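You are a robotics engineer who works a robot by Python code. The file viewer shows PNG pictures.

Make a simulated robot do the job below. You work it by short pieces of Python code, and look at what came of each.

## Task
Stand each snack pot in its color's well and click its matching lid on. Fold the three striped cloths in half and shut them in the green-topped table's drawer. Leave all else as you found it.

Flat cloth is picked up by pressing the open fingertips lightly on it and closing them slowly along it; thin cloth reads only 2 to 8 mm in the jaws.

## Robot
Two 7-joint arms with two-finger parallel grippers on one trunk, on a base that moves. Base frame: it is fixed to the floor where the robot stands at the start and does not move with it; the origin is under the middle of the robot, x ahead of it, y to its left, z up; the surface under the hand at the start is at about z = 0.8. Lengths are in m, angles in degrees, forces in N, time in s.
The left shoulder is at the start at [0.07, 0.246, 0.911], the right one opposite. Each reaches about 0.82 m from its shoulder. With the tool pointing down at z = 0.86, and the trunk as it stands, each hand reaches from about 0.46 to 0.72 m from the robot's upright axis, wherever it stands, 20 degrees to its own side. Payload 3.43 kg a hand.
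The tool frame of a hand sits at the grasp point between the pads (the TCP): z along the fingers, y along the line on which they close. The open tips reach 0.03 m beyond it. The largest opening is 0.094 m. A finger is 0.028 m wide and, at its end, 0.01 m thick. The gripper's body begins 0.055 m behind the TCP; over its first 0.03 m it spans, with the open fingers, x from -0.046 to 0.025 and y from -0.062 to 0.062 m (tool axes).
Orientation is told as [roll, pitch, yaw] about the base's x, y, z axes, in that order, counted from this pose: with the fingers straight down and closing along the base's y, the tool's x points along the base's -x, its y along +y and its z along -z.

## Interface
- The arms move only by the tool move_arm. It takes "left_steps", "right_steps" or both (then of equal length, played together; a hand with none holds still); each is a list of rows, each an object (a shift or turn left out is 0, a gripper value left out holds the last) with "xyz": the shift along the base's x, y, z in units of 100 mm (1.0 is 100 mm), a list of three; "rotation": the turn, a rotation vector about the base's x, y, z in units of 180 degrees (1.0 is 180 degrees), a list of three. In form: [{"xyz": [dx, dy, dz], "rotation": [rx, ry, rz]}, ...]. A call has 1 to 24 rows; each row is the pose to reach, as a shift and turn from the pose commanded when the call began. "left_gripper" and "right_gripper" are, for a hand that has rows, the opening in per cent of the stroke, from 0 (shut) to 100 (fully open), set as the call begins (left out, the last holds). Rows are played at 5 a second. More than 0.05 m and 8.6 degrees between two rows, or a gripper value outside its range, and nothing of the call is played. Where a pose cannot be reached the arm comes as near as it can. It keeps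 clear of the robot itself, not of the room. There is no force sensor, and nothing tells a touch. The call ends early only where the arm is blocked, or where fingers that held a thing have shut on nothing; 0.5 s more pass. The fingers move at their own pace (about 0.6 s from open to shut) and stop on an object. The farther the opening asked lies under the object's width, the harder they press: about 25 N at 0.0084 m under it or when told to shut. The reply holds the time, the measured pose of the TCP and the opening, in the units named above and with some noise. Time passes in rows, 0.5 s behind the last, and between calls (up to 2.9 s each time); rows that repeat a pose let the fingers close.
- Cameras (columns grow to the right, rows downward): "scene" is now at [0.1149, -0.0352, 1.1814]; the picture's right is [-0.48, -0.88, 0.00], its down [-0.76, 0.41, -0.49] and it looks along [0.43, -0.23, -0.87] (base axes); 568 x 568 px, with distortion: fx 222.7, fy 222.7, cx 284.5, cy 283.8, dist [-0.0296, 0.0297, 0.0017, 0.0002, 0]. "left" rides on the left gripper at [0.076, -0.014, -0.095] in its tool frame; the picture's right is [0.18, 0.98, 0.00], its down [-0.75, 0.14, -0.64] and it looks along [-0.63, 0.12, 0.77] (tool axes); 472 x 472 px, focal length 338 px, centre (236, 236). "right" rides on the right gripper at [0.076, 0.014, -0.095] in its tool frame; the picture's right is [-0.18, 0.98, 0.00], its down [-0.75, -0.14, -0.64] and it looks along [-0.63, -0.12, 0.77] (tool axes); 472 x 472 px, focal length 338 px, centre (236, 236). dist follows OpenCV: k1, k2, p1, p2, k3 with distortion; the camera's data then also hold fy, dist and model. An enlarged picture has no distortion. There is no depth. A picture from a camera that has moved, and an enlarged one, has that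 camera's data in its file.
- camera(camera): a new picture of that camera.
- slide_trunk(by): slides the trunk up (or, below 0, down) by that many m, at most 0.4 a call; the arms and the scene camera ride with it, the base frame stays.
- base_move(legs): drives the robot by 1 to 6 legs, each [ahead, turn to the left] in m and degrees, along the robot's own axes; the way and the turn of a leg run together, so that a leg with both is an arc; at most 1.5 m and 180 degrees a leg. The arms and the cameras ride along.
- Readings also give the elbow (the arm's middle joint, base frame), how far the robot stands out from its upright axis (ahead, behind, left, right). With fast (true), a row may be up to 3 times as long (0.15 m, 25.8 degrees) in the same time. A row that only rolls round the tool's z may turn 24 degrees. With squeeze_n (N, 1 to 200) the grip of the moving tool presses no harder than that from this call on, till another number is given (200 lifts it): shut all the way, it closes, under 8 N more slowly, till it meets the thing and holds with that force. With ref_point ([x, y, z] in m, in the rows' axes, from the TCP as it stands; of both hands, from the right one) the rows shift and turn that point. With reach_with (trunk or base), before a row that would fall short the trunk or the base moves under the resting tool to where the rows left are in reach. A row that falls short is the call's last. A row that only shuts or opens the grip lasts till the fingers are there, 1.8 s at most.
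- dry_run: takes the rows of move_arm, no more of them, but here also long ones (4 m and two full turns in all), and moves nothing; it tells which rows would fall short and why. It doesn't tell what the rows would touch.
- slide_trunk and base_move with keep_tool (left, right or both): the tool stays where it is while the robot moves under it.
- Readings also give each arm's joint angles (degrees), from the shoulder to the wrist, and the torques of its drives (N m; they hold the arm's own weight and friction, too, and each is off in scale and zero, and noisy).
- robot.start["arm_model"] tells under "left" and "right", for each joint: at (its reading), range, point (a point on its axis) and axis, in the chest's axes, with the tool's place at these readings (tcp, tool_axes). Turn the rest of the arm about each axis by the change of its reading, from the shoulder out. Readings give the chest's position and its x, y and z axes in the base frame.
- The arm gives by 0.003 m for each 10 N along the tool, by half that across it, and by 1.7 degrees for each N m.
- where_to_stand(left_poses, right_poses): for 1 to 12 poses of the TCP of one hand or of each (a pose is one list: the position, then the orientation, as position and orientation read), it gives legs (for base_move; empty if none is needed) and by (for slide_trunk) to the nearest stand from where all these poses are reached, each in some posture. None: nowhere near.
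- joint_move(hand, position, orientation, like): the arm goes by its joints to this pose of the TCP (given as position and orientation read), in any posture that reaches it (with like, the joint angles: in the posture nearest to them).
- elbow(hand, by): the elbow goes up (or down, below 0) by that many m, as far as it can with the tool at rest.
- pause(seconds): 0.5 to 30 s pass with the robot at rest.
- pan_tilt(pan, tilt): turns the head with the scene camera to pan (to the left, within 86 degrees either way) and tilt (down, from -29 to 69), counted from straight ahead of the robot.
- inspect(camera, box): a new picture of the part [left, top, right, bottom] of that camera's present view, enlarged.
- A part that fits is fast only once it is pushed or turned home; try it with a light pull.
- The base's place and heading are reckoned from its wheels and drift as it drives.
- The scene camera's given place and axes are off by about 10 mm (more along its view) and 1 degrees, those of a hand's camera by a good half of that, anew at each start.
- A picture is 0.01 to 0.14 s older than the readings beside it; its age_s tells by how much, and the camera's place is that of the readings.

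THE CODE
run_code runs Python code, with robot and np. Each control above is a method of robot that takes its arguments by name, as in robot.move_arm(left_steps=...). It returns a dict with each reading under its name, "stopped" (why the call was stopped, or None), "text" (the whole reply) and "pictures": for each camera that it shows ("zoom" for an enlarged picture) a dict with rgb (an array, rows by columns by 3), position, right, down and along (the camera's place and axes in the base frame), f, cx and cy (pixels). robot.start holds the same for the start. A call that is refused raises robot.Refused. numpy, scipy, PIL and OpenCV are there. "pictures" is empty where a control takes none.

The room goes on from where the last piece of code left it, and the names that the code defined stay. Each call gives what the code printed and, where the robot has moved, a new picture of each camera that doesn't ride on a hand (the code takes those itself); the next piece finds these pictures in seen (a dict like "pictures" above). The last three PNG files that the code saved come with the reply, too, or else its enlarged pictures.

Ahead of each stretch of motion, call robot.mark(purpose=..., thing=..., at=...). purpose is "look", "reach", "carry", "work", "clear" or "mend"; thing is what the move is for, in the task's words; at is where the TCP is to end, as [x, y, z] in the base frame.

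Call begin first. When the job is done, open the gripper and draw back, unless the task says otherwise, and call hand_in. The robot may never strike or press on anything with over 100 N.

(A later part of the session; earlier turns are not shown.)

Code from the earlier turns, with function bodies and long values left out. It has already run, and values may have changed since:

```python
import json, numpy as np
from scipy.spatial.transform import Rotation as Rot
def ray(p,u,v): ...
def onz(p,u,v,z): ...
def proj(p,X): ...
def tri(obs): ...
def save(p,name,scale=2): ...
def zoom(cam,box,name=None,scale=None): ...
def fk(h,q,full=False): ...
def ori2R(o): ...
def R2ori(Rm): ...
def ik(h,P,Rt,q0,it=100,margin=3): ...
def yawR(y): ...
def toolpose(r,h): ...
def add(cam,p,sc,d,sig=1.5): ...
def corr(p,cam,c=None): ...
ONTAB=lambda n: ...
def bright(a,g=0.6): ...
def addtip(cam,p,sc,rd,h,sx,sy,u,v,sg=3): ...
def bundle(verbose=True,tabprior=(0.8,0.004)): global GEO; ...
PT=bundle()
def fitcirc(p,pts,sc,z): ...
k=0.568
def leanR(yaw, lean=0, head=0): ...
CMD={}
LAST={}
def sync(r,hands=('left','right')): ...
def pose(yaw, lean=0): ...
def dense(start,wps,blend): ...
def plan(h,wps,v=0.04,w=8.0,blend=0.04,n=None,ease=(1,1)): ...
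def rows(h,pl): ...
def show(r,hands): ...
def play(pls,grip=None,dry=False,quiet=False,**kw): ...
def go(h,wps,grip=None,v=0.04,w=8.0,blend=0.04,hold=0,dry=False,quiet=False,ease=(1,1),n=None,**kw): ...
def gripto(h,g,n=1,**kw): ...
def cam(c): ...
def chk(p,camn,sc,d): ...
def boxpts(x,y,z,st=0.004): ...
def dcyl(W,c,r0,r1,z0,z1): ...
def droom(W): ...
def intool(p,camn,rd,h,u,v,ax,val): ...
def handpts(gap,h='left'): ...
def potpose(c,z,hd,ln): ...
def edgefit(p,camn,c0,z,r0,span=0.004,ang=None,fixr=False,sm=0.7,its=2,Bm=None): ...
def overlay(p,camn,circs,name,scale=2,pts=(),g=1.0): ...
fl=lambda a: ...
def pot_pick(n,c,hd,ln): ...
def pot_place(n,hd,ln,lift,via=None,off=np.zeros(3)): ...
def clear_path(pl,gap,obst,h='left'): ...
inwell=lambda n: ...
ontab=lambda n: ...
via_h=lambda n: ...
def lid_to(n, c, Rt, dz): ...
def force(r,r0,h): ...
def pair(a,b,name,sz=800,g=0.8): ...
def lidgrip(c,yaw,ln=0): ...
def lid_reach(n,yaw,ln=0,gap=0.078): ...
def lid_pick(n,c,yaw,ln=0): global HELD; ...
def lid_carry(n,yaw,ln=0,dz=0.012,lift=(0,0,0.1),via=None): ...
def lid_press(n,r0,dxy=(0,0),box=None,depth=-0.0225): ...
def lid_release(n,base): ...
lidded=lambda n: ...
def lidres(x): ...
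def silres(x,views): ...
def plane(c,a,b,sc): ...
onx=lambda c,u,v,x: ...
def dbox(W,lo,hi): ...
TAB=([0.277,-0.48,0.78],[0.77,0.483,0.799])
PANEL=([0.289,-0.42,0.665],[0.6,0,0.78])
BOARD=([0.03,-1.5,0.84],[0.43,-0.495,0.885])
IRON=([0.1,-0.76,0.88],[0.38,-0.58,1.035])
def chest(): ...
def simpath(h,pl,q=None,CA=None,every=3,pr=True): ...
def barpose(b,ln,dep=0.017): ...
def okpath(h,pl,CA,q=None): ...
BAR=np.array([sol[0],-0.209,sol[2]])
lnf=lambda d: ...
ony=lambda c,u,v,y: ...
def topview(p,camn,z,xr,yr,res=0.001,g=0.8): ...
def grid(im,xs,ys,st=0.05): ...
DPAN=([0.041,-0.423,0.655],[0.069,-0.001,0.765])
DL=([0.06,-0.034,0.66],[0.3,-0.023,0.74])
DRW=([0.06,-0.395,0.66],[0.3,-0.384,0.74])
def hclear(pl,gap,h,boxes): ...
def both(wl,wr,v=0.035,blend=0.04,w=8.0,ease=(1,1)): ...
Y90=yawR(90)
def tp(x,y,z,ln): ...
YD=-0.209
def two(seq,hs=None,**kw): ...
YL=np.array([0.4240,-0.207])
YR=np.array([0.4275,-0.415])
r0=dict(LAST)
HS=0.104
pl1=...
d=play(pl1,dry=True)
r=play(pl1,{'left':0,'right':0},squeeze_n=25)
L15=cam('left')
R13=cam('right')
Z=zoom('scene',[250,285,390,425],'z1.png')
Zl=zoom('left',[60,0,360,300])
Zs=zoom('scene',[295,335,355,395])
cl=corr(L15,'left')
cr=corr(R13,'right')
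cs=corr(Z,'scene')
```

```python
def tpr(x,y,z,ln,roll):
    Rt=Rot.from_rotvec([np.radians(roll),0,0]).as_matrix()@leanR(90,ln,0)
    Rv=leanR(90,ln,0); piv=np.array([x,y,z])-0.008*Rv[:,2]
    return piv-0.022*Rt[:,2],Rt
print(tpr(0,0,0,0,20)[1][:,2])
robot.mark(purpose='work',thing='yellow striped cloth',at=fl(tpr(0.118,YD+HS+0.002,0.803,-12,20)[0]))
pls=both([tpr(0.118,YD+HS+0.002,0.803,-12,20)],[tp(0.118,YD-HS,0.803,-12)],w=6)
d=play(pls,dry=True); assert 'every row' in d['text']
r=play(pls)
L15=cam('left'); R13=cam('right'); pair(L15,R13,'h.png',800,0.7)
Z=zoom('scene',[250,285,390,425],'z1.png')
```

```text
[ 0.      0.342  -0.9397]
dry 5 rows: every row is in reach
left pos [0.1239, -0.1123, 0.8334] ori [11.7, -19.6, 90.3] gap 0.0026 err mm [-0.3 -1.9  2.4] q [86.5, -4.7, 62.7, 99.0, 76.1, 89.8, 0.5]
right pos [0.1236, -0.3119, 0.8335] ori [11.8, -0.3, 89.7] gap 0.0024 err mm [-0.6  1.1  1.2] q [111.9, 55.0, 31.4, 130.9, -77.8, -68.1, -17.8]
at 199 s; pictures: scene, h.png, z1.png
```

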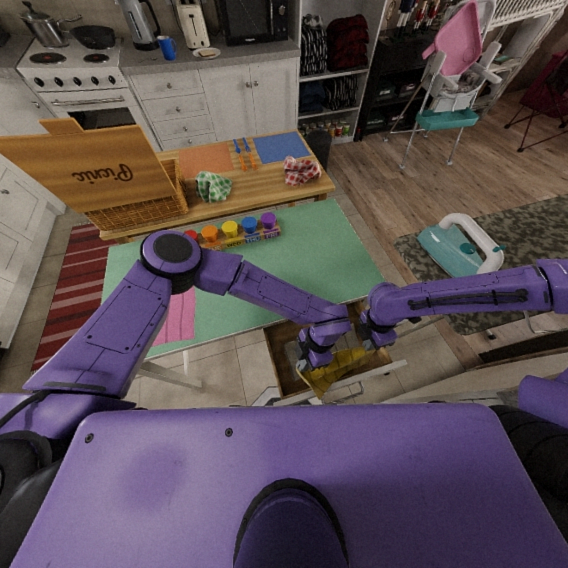

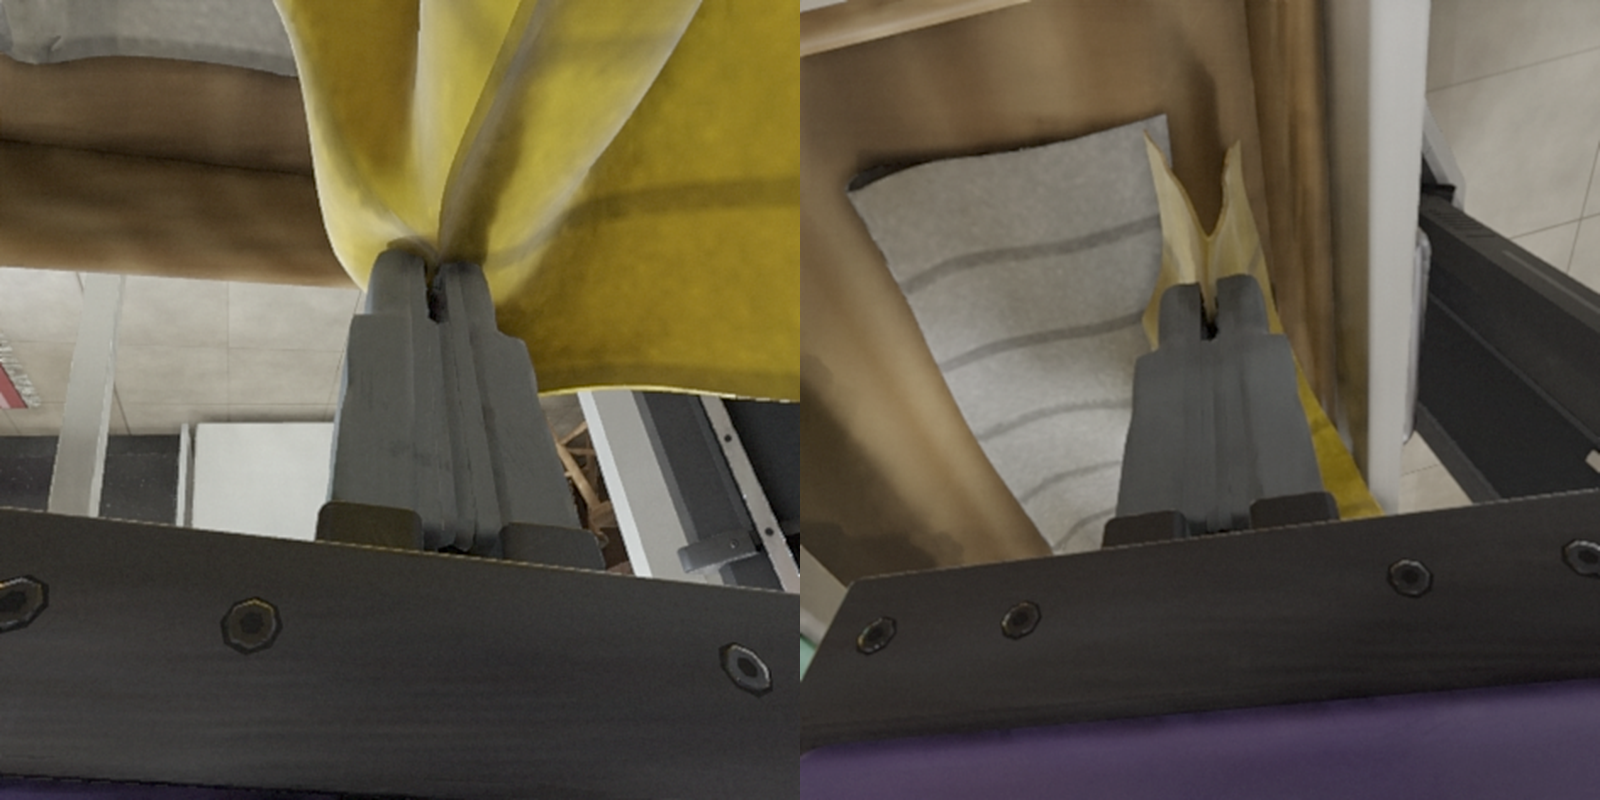

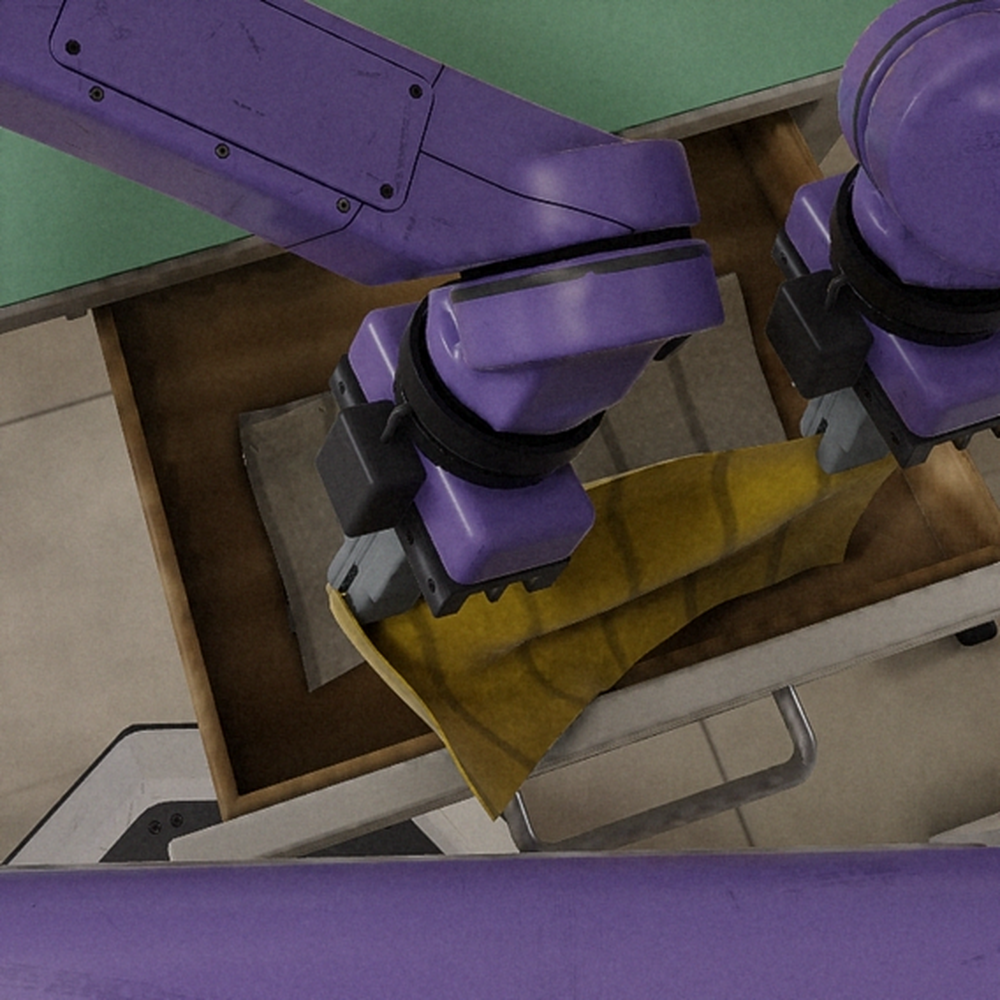

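```python
lay=[(0.102,0.777,-12,20),(0.168,0.768,-10,16),(0.212,0.746,-5,8),(0.24,0.723,0,0)]
pls=both([tpr(x,YD+HS+0.0005,z,ln,ro) for x,z,ln,ro in lay],[tp(x,YD-HS,z,ln) for x,z,ln,ro in lay],v=0.016,blend=0.012)
for h in pls: print(h,hclear(pls[h],0.004,h,[DPAN,TAB,DL,DRW]))
d=play(pls,dry=True); assert 'every row' in d['text']
robot.mark(purpose='carry',thing='yellow striped cloth',at=fl(tp(0.24,YD-HS,0.723,0)[0]))
r=play(pls)
L15=cam('left'); R13=cam('right'); pair(L15,R13,'h.png',800,0.7)
Z=zoom('scene',[250,285,390,425],'z1.png')
```

```text
left [29, 9, 56, 173]
right [31, 9, 243, 57]
dry 12 rows: every row is in reach
left pos [0.2393, -0.1052, 0.7546] ori [-0.1, 0.0, 90.2] gap 0.0026 err mm [-0.7 -0.7  1.6] q [82.6, 8.3, 55.4, 98.1, 57.4, 66.1, 4.2]
right pos [0.2391, -0.313, 0.7543] ori [0.0, -0.2, 89.9] gap 0.0024 err mm [-0.9  0.   1.3] q [94.8, 40.5, 40.3, 107.1, -88.8, -51.8, -21.6]
at 202 s; pictures: scene, h.png, z1.png
```

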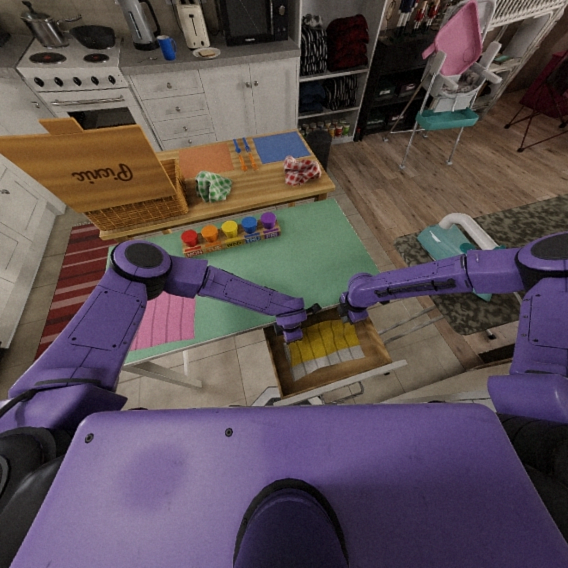

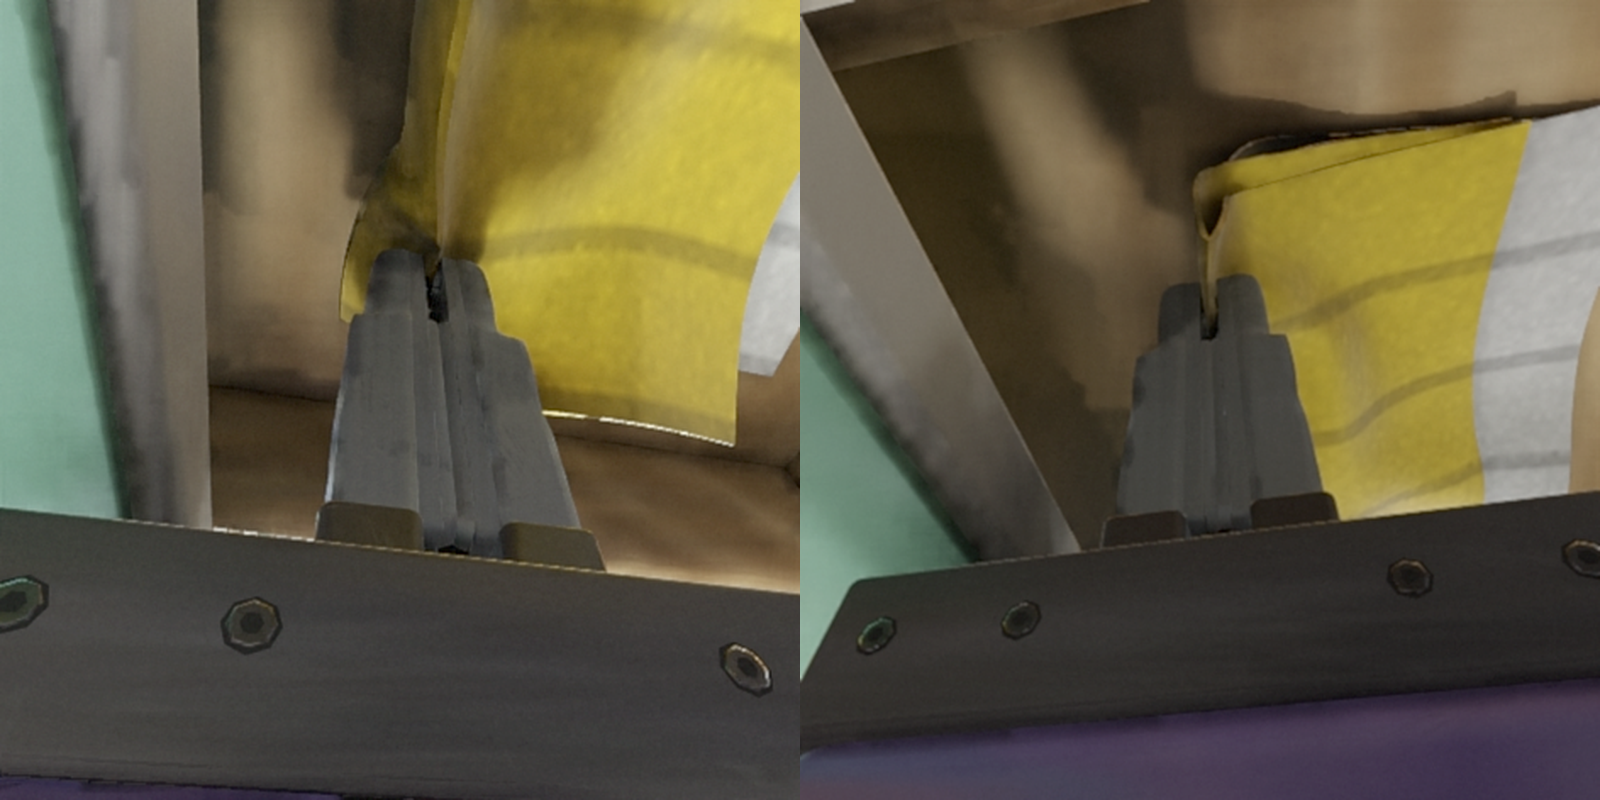

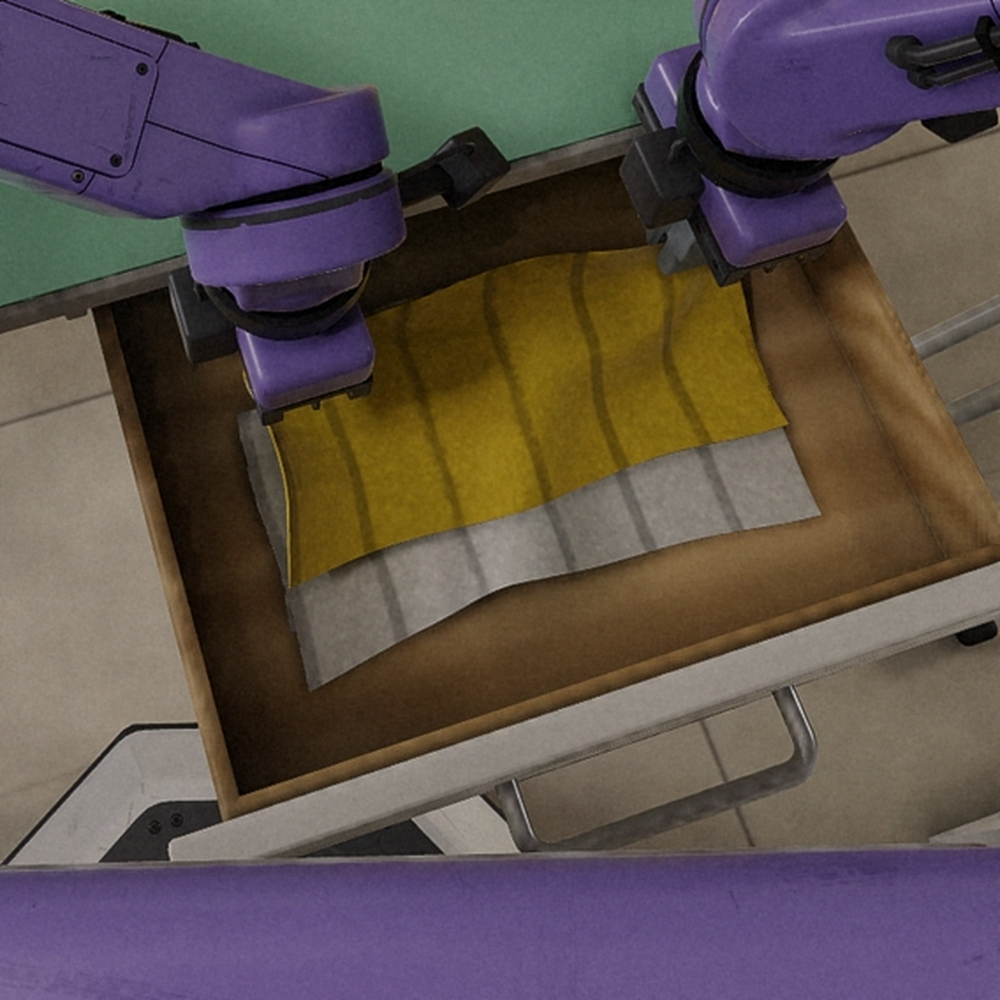

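```python
Zl=zoom('left',[150,40,320,210]); Zs=zoom('scene',[275,318,325,368]); pair(Zl,Zs,'h.png',1000,0.55)
cl=corr(L15,'left')
for z in(0.685,0.70,0.72,0.74): print(z,onz(cl,341*.59,320*.59,z).round(3),onz(cl,360*.59,200*.59,z).round(3),onz(cl,402*.59,140*.59,z).round(3),onz(cl,415*.59,0,z).round(3))
```

```text
0.685 [ 0.257 -0.072  0.685] [ 0.257 -0.112  0.685] [ 0.249 -0.13   0.685] [ 0.251 -0.16   0.685]
0.7 [ 0.257 -0.082  0.7  ] [ 0.257 -0.118  0.7  ] [ 0.249 -0.134  0.7  ] [ 0.252 -0.161  0.7  ]
0.72 [ 0.257 -0.094  0.72 ] [ 0.257 -0.126  0.72 ] [ 0.251 -0.139  0.72 ] [ 0.253 -0.163  0.72 ]
0.74 [ 0.257 -0.107  0.74 ] [ 0.257 -0.133  0.74 ] [ 0.252 -0.145  0.74 ] [ 0.254 -0.165  0.74 ]
at 202 s; pictures: h.png
```

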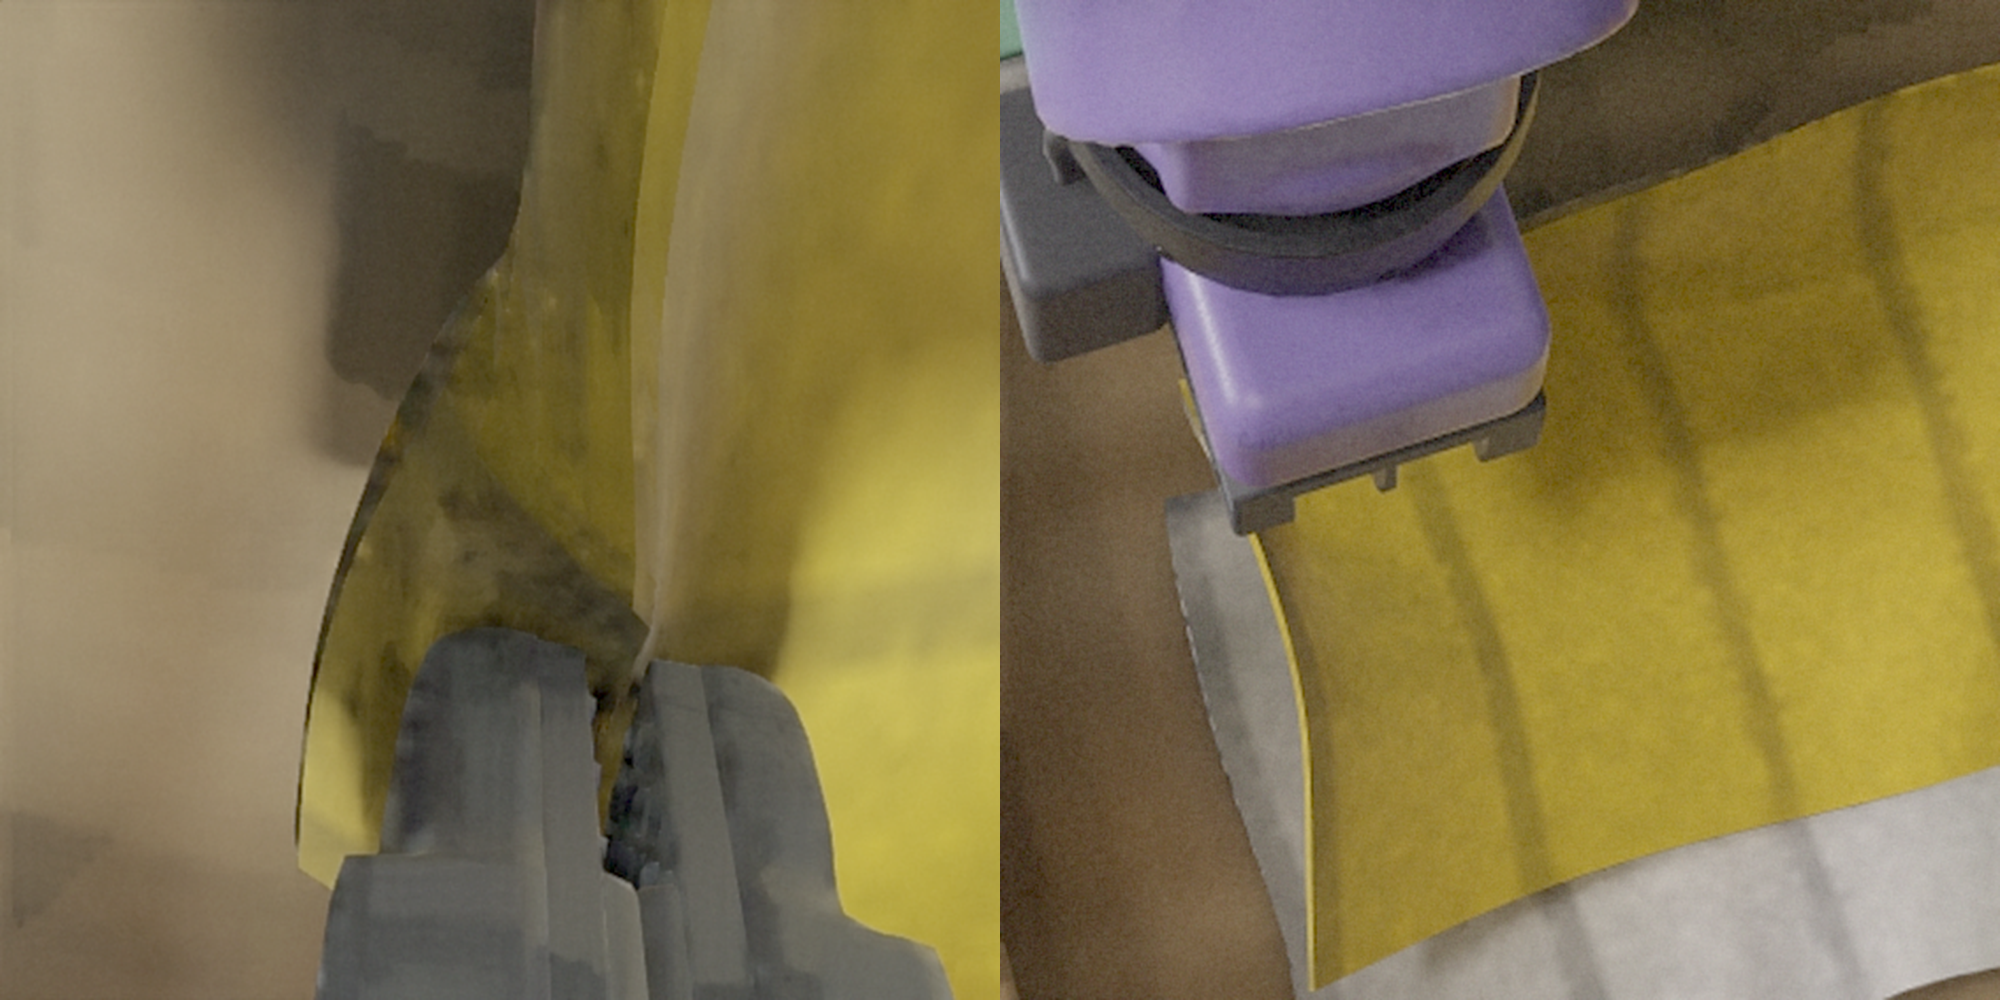

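```python
robot.mark(purpose='clear',thing='yellow striped cloth',at=fl(tp(0.232,YD-HS,0.82,0)[0]))
r=play({h:[CMD[h]] for h in('left','right')},{'left':0.03,'right':0.03},quiet=True)
r=play(two([(0.238,YD,0.75,0),(0.228,YD+0.01,0.82,0)],v=0.022,blend=0.02))
L15=cam('left'); R13=cam('right'); pair(L15,R13,'h.png',900,0.7)
Z=zoom('scene',[260,300,380,420],'z1.png')
```

```text
left pos [0.2273, -0.0948, 0.8512] ori [-0.1, 0.0, 90.2] gap 0.0296 err mm [-0.7  0.2  1.2] q [94.5, 14.0, 60.8, 112.7, 62.2, 73.5, 4.6]
right pos [0.2279, -0.3035, 0.8512] ori [-0.1, -0.3, 89.9] gap 0.0304 err mm [-0.1 -0.5  1.2] q [109.7, 47.9, 40.8, 121.1, -79.3, -63.0, -18.8]
at 205 s; pictures: scene, h.png, z1.png
```

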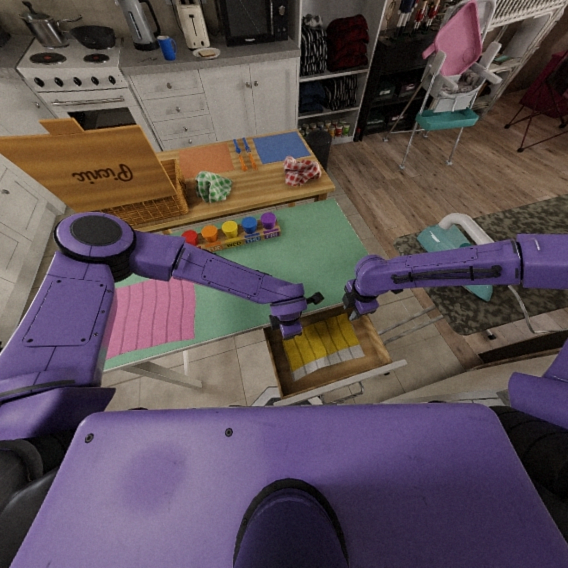

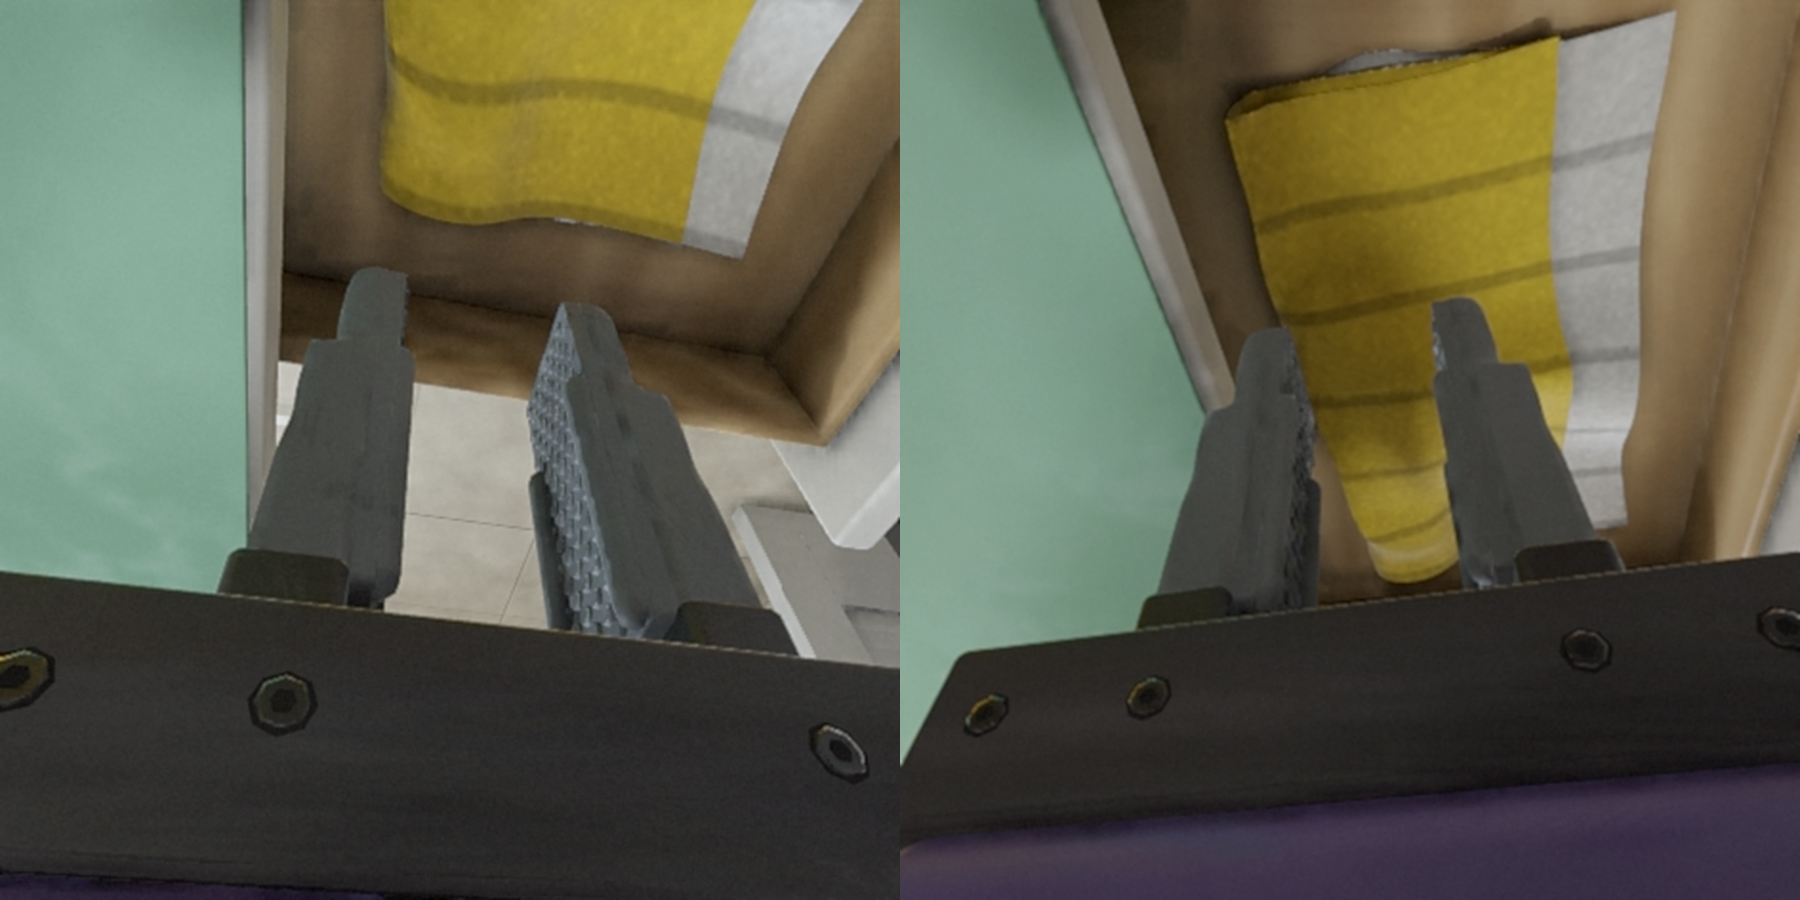

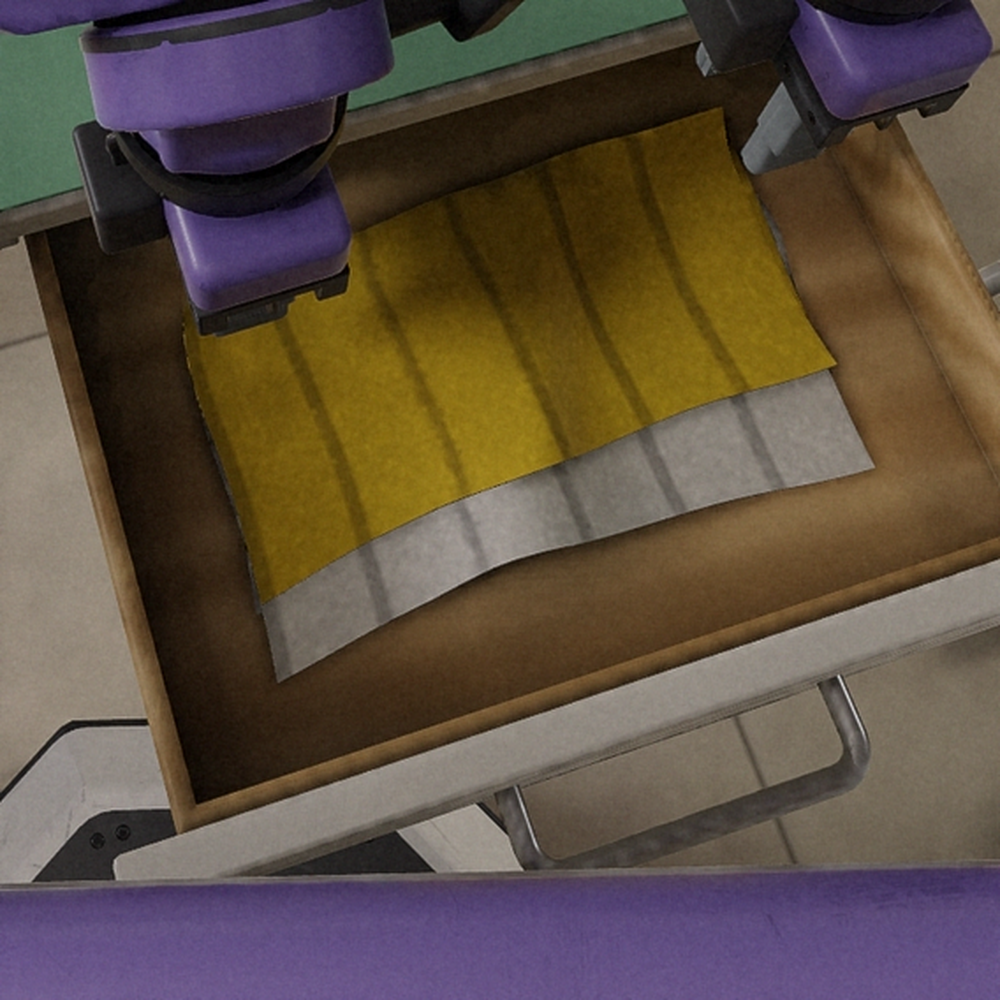

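```python
cl=corr(L15,'left'); cr=corr(R13,'right'); cs=corr(Z,'scene'); k9=472/900
print('near L',tri([(cl,682*k9,243*k9),(cs,263*k,602*k)]),'near R',tri([(cr,660*k9,37*k9),(cs,836*k,365*k)]),'fold R',tri([(cr,326*k9,121*k9),(cs,722*k,107*k)]))
print('bump top L',tri([(cl,470*k9,223*k9),(cr,520*k9,583*k9)]))
for P,ln in(([0.2,0.05,0.83],52),([0.2,0.03,0.82],55),([0.2,0.06,0.85],48)):
    wps=[(np.array(P),pose(90,ln))]; pl=plan('left',wps); print(P,ln,hclear(pl,0.045,'left',[TAB,DL,DPAN]),okpath('left',pl,chest())); play({'left':pl},dry=True)
```

```text
near L (array([ 0.132 , -0.0787,  0.6837]), array([0.001, 0.001])) near R (array([ 0.1511, -0.3396,  0.6885]), array([0.0006, 0.0006])) fold R (array([ 0.269 , -0.3381,  0.7024]), array([0.0009, 0.0009]))
bump top L (array([ 0.2273, -0.0811,  0.7122]), array([0.0049, 0.0049]))
[0.2, 0.05, 0.83] 52 [26, 66, 109] (True, array([ 79.,  19.,  43., 117.,  22.,   5.,   7.]), array([ 94.,  77.,  60., 138.,  58.,  69.,  18.]))
dry 8 rows: every row is in reach
[0.2, 0.03, 0.82] 55 [18, 57, 102] (True, array([ 61.,  18.,  51., 116.,   9.,   4.,   7.]), array([ 94.,  74.,  60., 135.,  59.,  70.,  29.]))
dry 9 rows: every row is in reach
[0.2, 0.06, 0.85] 48 [27, 77, 118] (True, array([ 89.,  19.,  28., 117.,  30.,  11.,  -4.]), array([ 98.,  79.,  60., 141.,  59.,  70.,  16.]))
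dry 8 rows: every row is in reach
at 205 s; pictures: scene
```

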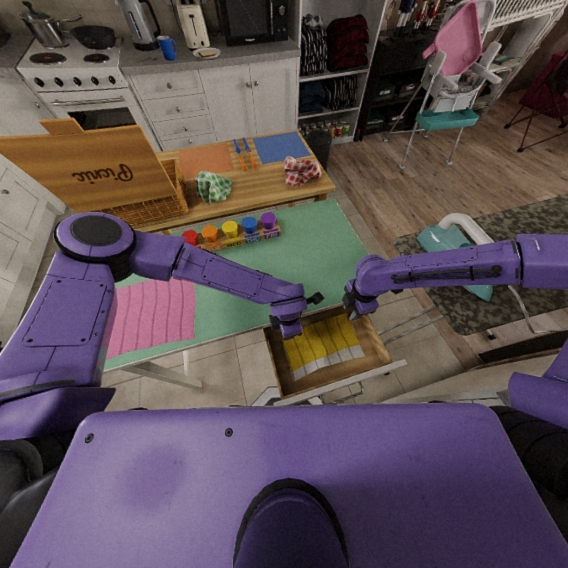

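```python
def camat(h,P,Rt):
    sg=-1 if h=='left' else 1
    return dict(position=P+Rt@[0.076,0.014*sg,-0.095],right=Rt@[-0.185*sg,0.983,0],down=Rt@[-0.753,-0.142*sg,-0.642],along=Rt@[-0.631,-0.12*sg,0.766],f=337.8,cx=236,cy=236)
T=np.array([[0.14,-0.078,0.685],[0.26,-0.078,0.70]])
for P in([0.22,0.03,0.84],[0.25,0.04,0.86],[0.2,0.02,0.85]):
  for yaw,ln in((60,48),(70,45),(45,55),(120,45),(135,50)):
    P=np.array(P); Rt=pose(yaw,ln); pl=plan('left',[(P,Rt)]); c=camat('left',P,Rt); o_=okpath('left',pl,chest())
    v=c['position']-T.mean(0)
    print(P,yaw,ln,o_[0],'J6min',o_[1][5],'J4max',o_[2][3],'uv',proj(c,T).round().ravel(),'ang',round(np.degrees(np.arctan2(v[1],v[2]))),hclear(pl,0.045,'left',[TAB]))
```

```text
[0.22 0.03 0.84] 60 48 True J6min 32.0 J4max 128.0 uv [247. 110. 109. 147.] ang 24 [24]
[0.22 0.03 0.84] 70 45 True J6min 23.0 J4max 131.0 uv [275. 107. 132. 122.] ang 23 [23]
[0.22 0.03 0.84] 45 55 True J6min 42.0 J4max 124.0 uv [204. 132.  79. 199.] ang 25 [24]
[0.22 0.03 0.84] 120 45 False J6min 50.0 J4max 143.0 uv [359. 208. 255. 113.] ang 25 [24]
[0.22 0.03 0.84] 135 50 False J6min 66.0 J4max 143.0 uv [364. 263. 283. 148.] ang 27 [25]
[0.25 0.04 0.86] 60 48 True J6min 39.0 J4max 128.0 uv [268. 101. 145. 134.] ang 24 [22]
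[0.25 0.04 0.86] 70 45 True J6min 32.0 J4max 130.0 uv [298. 102. 169. 115.] ang 24 [22]
[0.25 0.04 0.86] 45 55 True J6min 45.0 J4max 124.0 uv [220. 120. 111. 179.] ang 25 [22]
[0.25 0.04 0.86] 120 45 False J6min 42.0 J4max 143.0 uv [379. 223. 284. 136.] ang 25 [25]
[0.25 0.04 0.86] 135 50 False J6min 62.0 J4max 143.0 uv [380. 284. 306. 177.] ang 27 [26]
[0.2  0.02 0.85] 60 48 True J6min 31.0 J4max 131.0 uv [229. 132.  92. 172.] ang 21 [26]
[0.2  0.02 0.85] 70 45 True J6min 20.0 J4max 134.0 uv [253. 127. 111. 143.] ang 21 [27]
[0.2  0.02 0.85] 45 55 True J6min 41.0 J4max 126.0 uv [192. 157.  67. 228.] ang 22 [26]
[0.2  0.02 0.85] 120 45 False J6min 53.0 J4max 143.0 uv [330. 204. 227. 111.] ang 23 [27]
[0.2  0.02 0.85] 135 50 False J6min 67.0 J4max 143.0 uv [336. 253. 257. 141.] ang 24 [27]
at 205 s; pictures: none, as the robot has not moved
```

```python
import inspect as _i
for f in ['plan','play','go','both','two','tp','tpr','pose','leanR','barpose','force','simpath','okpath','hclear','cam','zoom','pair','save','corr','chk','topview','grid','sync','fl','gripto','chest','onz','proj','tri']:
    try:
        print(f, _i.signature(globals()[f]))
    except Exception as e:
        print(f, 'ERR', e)
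print(CMD)
print(LAST['text'])
p=cam('scene')
save(p['rgb'],'s.png') if 'rgb' in _i.signature(save).parameters or True else None
```

```text
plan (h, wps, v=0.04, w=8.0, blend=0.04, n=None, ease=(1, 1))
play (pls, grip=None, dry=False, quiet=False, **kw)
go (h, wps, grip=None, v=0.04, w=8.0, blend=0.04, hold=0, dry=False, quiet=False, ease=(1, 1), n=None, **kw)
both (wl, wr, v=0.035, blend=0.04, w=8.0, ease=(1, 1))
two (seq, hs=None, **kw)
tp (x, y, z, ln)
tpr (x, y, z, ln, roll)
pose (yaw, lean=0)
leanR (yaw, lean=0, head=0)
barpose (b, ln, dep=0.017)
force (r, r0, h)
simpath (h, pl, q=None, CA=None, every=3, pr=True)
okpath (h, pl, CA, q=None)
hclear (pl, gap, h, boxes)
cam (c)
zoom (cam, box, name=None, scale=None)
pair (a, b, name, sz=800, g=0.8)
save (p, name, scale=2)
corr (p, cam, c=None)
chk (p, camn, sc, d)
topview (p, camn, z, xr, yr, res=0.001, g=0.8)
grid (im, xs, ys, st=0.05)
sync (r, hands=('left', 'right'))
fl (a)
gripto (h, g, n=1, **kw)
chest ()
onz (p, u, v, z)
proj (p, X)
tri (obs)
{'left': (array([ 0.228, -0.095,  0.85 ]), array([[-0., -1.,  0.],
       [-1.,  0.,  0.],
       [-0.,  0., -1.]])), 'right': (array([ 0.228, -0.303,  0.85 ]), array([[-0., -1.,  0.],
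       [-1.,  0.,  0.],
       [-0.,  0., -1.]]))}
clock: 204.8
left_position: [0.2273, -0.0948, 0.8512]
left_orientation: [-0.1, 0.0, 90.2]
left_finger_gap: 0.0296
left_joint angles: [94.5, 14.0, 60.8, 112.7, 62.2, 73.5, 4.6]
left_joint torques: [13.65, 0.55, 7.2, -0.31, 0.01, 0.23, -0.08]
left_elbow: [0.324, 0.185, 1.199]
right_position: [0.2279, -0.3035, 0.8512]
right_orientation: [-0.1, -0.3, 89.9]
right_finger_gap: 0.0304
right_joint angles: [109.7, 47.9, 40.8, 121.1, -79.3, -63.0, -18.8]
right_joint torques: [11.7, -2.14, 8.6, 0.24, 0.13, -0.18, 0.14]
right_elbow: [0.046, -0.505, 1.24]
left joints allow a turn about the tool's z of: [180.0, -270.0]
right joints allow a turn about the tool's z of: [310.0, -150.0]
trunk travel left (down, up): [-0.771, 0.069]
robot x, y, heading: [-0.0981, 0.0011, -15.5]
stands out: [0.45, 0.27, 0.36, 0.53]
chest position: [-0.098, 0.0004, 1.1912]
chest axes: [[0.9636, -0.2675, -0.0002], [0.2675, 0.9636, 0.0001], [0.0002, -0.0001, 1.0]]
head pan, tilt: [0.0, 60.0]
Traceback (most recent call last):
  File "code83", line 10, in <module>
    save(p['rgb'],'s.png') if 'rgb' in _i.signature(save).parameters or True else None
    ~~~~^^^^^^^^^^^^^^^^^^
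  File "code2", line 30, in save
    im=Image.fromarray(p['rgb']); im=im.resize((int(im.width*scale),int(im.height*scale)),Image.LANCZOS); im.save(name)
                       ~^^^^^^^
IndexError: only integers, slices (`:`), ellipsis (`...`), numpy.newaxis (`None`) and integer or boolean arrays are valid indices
at 205 s; pictures: none, as the robot has not moved
```

```python
p=cam('scene')
save(p,'s.png')
z=zoom('scene',[250,285,390,425],'z.png')
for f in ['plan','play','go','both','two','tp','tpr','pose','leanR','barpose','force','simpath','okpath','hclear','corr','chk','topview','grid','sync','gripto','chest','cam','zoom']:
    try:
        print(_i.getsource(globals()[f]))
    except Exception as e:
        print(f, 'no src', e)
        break
print(PT)
print(TAB,DPAN,DL,DRW,BOARD,IRON,PANEL, BAR)
```

```text
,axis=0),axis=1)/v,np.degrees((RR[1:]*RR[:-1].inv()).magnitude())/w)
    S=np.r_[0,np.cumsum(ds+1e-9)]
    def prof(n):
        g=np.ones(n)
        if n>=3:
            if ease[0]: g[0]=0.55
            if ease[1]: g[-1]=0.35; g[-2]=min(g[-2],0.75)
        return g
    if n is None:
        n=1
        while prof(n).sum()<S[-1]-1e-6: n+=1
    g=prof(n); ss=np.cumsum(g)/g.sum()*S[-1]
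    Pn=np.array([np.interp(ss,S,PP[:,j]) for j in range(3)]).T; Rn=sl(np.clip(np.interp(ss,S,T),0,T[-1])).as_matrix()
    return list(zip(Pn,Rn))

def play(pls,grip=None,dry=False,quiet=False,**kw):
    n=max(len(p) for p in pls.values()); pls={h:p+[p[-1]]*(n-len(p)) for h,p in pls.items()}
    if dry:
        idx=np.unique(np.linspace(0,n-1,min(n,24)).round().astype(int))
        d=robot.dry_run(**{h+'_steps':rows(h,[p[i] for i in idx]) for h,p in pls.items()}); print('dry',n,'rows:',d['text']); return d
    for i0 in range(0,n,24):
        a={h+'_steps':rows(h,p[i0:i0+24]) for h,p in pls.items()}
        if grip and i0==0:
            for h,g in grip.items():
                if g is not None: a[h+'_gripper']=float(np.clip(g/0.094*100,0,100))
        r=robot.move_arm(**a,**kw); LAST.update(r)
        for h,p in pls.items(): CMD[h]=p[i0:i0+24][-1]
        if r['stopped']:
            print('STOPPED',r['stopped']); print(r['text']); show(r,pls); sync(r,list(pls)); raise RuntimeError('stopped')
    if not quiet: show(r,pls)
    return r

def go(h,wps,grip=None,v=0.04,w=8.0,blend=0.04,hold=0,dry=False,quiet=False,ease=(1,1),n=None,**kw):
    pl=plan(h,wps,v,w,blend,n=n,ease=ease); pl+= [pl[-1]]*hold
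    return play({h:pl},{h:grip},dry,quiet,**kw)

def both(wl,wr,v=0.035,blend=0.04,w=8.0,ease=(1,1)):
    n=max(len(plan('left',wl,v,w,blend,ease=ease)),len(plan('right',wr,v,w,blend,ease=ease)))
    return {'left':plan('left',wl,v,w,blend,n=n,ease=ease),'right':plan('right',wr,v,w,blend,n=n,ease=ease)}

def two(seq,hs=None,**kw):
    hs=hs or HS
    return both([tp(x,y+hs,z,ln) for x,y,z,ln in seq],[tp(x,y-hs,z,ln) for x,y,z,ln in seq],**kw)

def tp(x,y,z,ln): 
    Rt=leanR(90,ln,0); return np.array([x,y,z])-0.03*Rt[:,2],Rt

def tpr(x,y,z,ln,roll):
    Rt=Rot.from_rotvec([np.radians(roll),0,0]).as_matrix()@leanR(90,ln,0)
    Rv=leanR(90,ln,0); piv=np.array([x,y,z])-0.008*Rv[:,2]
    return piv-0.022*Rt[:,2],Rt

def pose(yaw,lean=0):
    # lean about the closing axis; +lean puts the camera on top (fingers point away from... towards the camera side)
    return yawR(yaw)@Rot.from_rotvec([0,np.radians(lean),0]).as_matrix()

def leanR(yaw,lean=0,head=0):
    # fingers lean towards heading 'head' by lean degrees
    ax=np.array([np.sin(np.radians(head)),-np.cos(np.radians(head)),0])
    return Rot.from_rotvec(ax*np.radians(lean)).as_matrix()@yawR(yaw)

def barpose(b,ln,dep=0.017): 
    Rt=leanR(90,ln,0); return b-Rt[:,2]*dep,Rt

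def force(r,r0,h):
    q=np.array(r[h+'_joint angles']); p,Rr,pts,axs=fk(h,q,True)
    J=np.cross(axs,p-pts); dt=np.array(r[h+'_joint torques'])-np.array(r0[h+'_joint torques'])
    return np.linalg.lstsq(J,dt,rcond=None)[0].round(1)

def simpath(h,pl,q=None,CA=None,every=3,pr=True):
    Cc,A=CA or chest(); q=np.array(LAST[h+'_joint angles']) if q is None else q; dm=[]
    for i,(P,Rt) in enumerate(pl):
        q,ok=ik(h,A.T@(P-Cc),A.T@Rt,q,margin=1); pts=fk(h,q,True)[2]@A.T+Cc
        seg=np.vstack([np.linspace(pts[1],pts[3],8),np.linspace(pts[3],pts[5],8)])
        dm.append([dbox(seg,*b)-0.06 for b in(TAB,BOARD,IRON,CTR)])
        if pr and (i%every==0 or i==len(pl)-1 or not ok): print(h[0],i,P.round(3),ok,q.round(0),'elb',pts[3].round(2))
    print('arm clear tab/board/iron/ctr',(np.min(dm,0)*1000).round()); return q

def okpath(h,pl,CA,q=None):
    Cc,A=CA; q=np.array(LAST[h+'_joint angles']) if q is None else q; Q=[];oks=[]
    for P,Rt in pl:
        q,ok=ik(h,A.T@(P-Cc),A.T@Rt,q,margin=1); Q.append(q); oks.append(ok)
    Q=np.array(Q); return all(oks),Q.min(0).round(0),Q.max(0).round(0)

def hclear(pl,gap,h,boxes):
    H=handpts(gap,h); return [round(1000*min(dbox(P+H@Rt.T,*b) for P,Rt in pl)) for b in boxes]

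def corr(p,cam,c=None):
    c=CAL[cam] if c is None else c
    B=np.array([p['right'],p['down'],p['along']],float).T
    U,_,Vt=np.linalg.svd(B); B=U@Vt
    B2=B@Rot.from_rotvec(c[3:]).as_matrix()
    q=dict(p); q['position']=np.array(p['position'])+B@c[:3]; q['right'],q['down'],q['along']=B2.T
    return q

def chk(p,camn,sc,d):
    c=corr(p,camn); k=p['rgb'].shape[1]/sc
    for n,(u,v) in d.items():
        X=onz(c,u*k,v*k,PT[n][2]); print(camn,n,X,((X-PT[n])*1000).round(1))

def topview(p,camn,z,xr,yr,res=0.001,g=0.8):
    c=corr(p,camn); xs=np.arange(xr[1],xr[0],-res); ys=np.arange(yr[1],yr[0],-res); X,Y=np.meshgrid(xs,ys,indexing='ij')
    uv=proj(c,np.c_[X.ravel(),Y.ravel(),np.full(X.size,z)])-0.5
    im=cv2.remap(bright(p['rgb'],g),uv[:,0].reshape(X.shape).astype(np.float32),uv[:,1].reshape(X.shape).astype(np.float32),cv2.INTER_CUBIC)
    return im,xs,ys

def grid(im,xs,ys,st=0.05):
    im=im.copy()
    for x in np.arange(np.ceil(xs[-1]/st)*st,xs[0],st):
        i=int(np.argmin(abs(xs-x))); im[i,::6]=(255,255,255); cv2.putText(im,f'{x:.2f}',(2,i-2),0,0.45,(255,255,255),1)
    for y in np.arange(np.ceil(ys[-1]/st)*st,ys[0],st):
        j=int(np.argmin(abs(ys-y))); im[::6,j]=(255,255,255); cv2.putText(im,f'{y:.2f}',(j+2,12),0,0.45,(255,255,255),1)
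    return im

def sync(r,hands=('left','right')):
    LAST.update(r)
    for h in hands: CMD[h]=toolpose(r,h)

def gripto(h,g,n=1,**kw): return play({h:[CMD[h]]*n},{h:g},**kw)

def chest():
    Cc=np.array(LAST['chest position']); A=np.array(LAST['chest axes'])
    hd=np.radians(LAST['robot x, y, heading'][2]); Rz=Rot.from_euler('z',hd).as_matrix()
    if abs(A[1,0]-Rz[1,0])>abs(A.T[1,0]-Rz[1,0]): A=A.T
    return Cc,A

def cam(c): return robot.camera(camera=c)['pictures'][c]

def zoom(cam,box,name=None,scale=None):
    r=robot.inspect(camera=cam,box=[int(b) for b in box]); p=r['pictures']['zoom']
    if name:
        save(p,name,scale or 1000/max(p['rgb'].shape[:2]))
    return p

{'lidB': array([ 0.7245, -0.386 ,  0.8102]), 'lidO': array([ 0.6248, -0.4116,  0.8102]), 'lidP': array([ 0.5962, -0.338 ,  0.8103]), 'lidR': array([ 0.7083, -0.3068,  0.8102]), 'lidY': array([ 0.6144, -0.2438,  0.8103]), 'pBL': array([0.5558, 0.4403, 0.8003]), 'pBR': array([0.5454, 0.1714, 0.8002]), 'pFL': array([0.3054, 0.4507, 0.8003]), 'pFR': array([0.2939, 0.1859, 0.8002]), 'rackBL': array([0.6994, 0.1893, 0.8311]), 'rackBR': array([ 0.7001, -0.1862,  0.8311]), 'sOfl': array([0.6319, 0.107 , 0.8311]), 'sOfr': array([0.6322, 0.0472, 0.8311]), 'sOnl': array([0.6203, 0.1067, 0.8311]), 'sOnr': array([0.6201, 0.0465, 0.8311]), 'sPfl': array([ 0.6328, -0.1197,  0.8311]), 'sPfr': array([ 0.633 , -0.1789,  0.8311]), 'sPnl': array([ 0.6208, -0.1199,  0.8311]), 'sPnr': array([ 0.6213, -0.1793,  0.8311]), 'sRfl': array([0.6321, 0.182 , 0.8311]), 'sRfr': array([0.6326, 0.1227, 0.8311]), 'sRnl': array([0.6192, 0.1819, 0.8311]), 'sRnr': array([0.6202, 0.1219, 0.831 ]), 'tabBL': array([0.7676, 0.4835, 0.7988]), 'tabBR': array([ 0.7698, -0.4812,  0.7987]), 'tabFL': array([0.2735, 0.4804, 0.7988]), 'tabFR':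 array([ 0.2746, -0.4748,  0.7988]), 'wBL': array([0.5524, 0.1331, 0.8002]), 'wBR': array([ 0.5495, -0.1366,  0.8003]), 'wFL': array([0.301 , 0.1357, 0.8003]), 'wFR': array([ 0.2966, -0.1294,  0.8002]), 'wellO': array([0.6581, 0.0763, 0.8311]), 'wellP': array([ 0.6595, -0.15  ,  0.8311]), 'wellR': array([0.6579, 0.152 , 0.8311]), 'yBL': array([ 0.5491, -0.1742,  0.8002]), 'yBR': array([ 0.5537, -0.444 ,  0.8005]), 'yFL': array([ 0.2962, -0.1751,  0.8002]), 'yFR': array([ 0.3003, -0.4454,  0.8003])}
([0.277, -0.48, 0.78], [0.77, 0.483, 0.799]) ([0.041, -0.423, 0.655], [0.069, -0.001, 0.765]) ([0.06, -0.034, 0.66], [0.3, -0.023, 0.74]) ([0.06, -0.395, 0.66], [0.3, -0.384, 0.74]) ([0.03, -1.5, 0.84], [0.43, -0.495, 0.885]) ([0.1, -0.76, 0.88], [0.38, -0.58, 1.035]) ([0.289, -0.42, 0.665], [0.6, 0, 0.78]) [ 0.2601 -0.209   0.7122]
at 205 s; pictures: s.png, z.png
```

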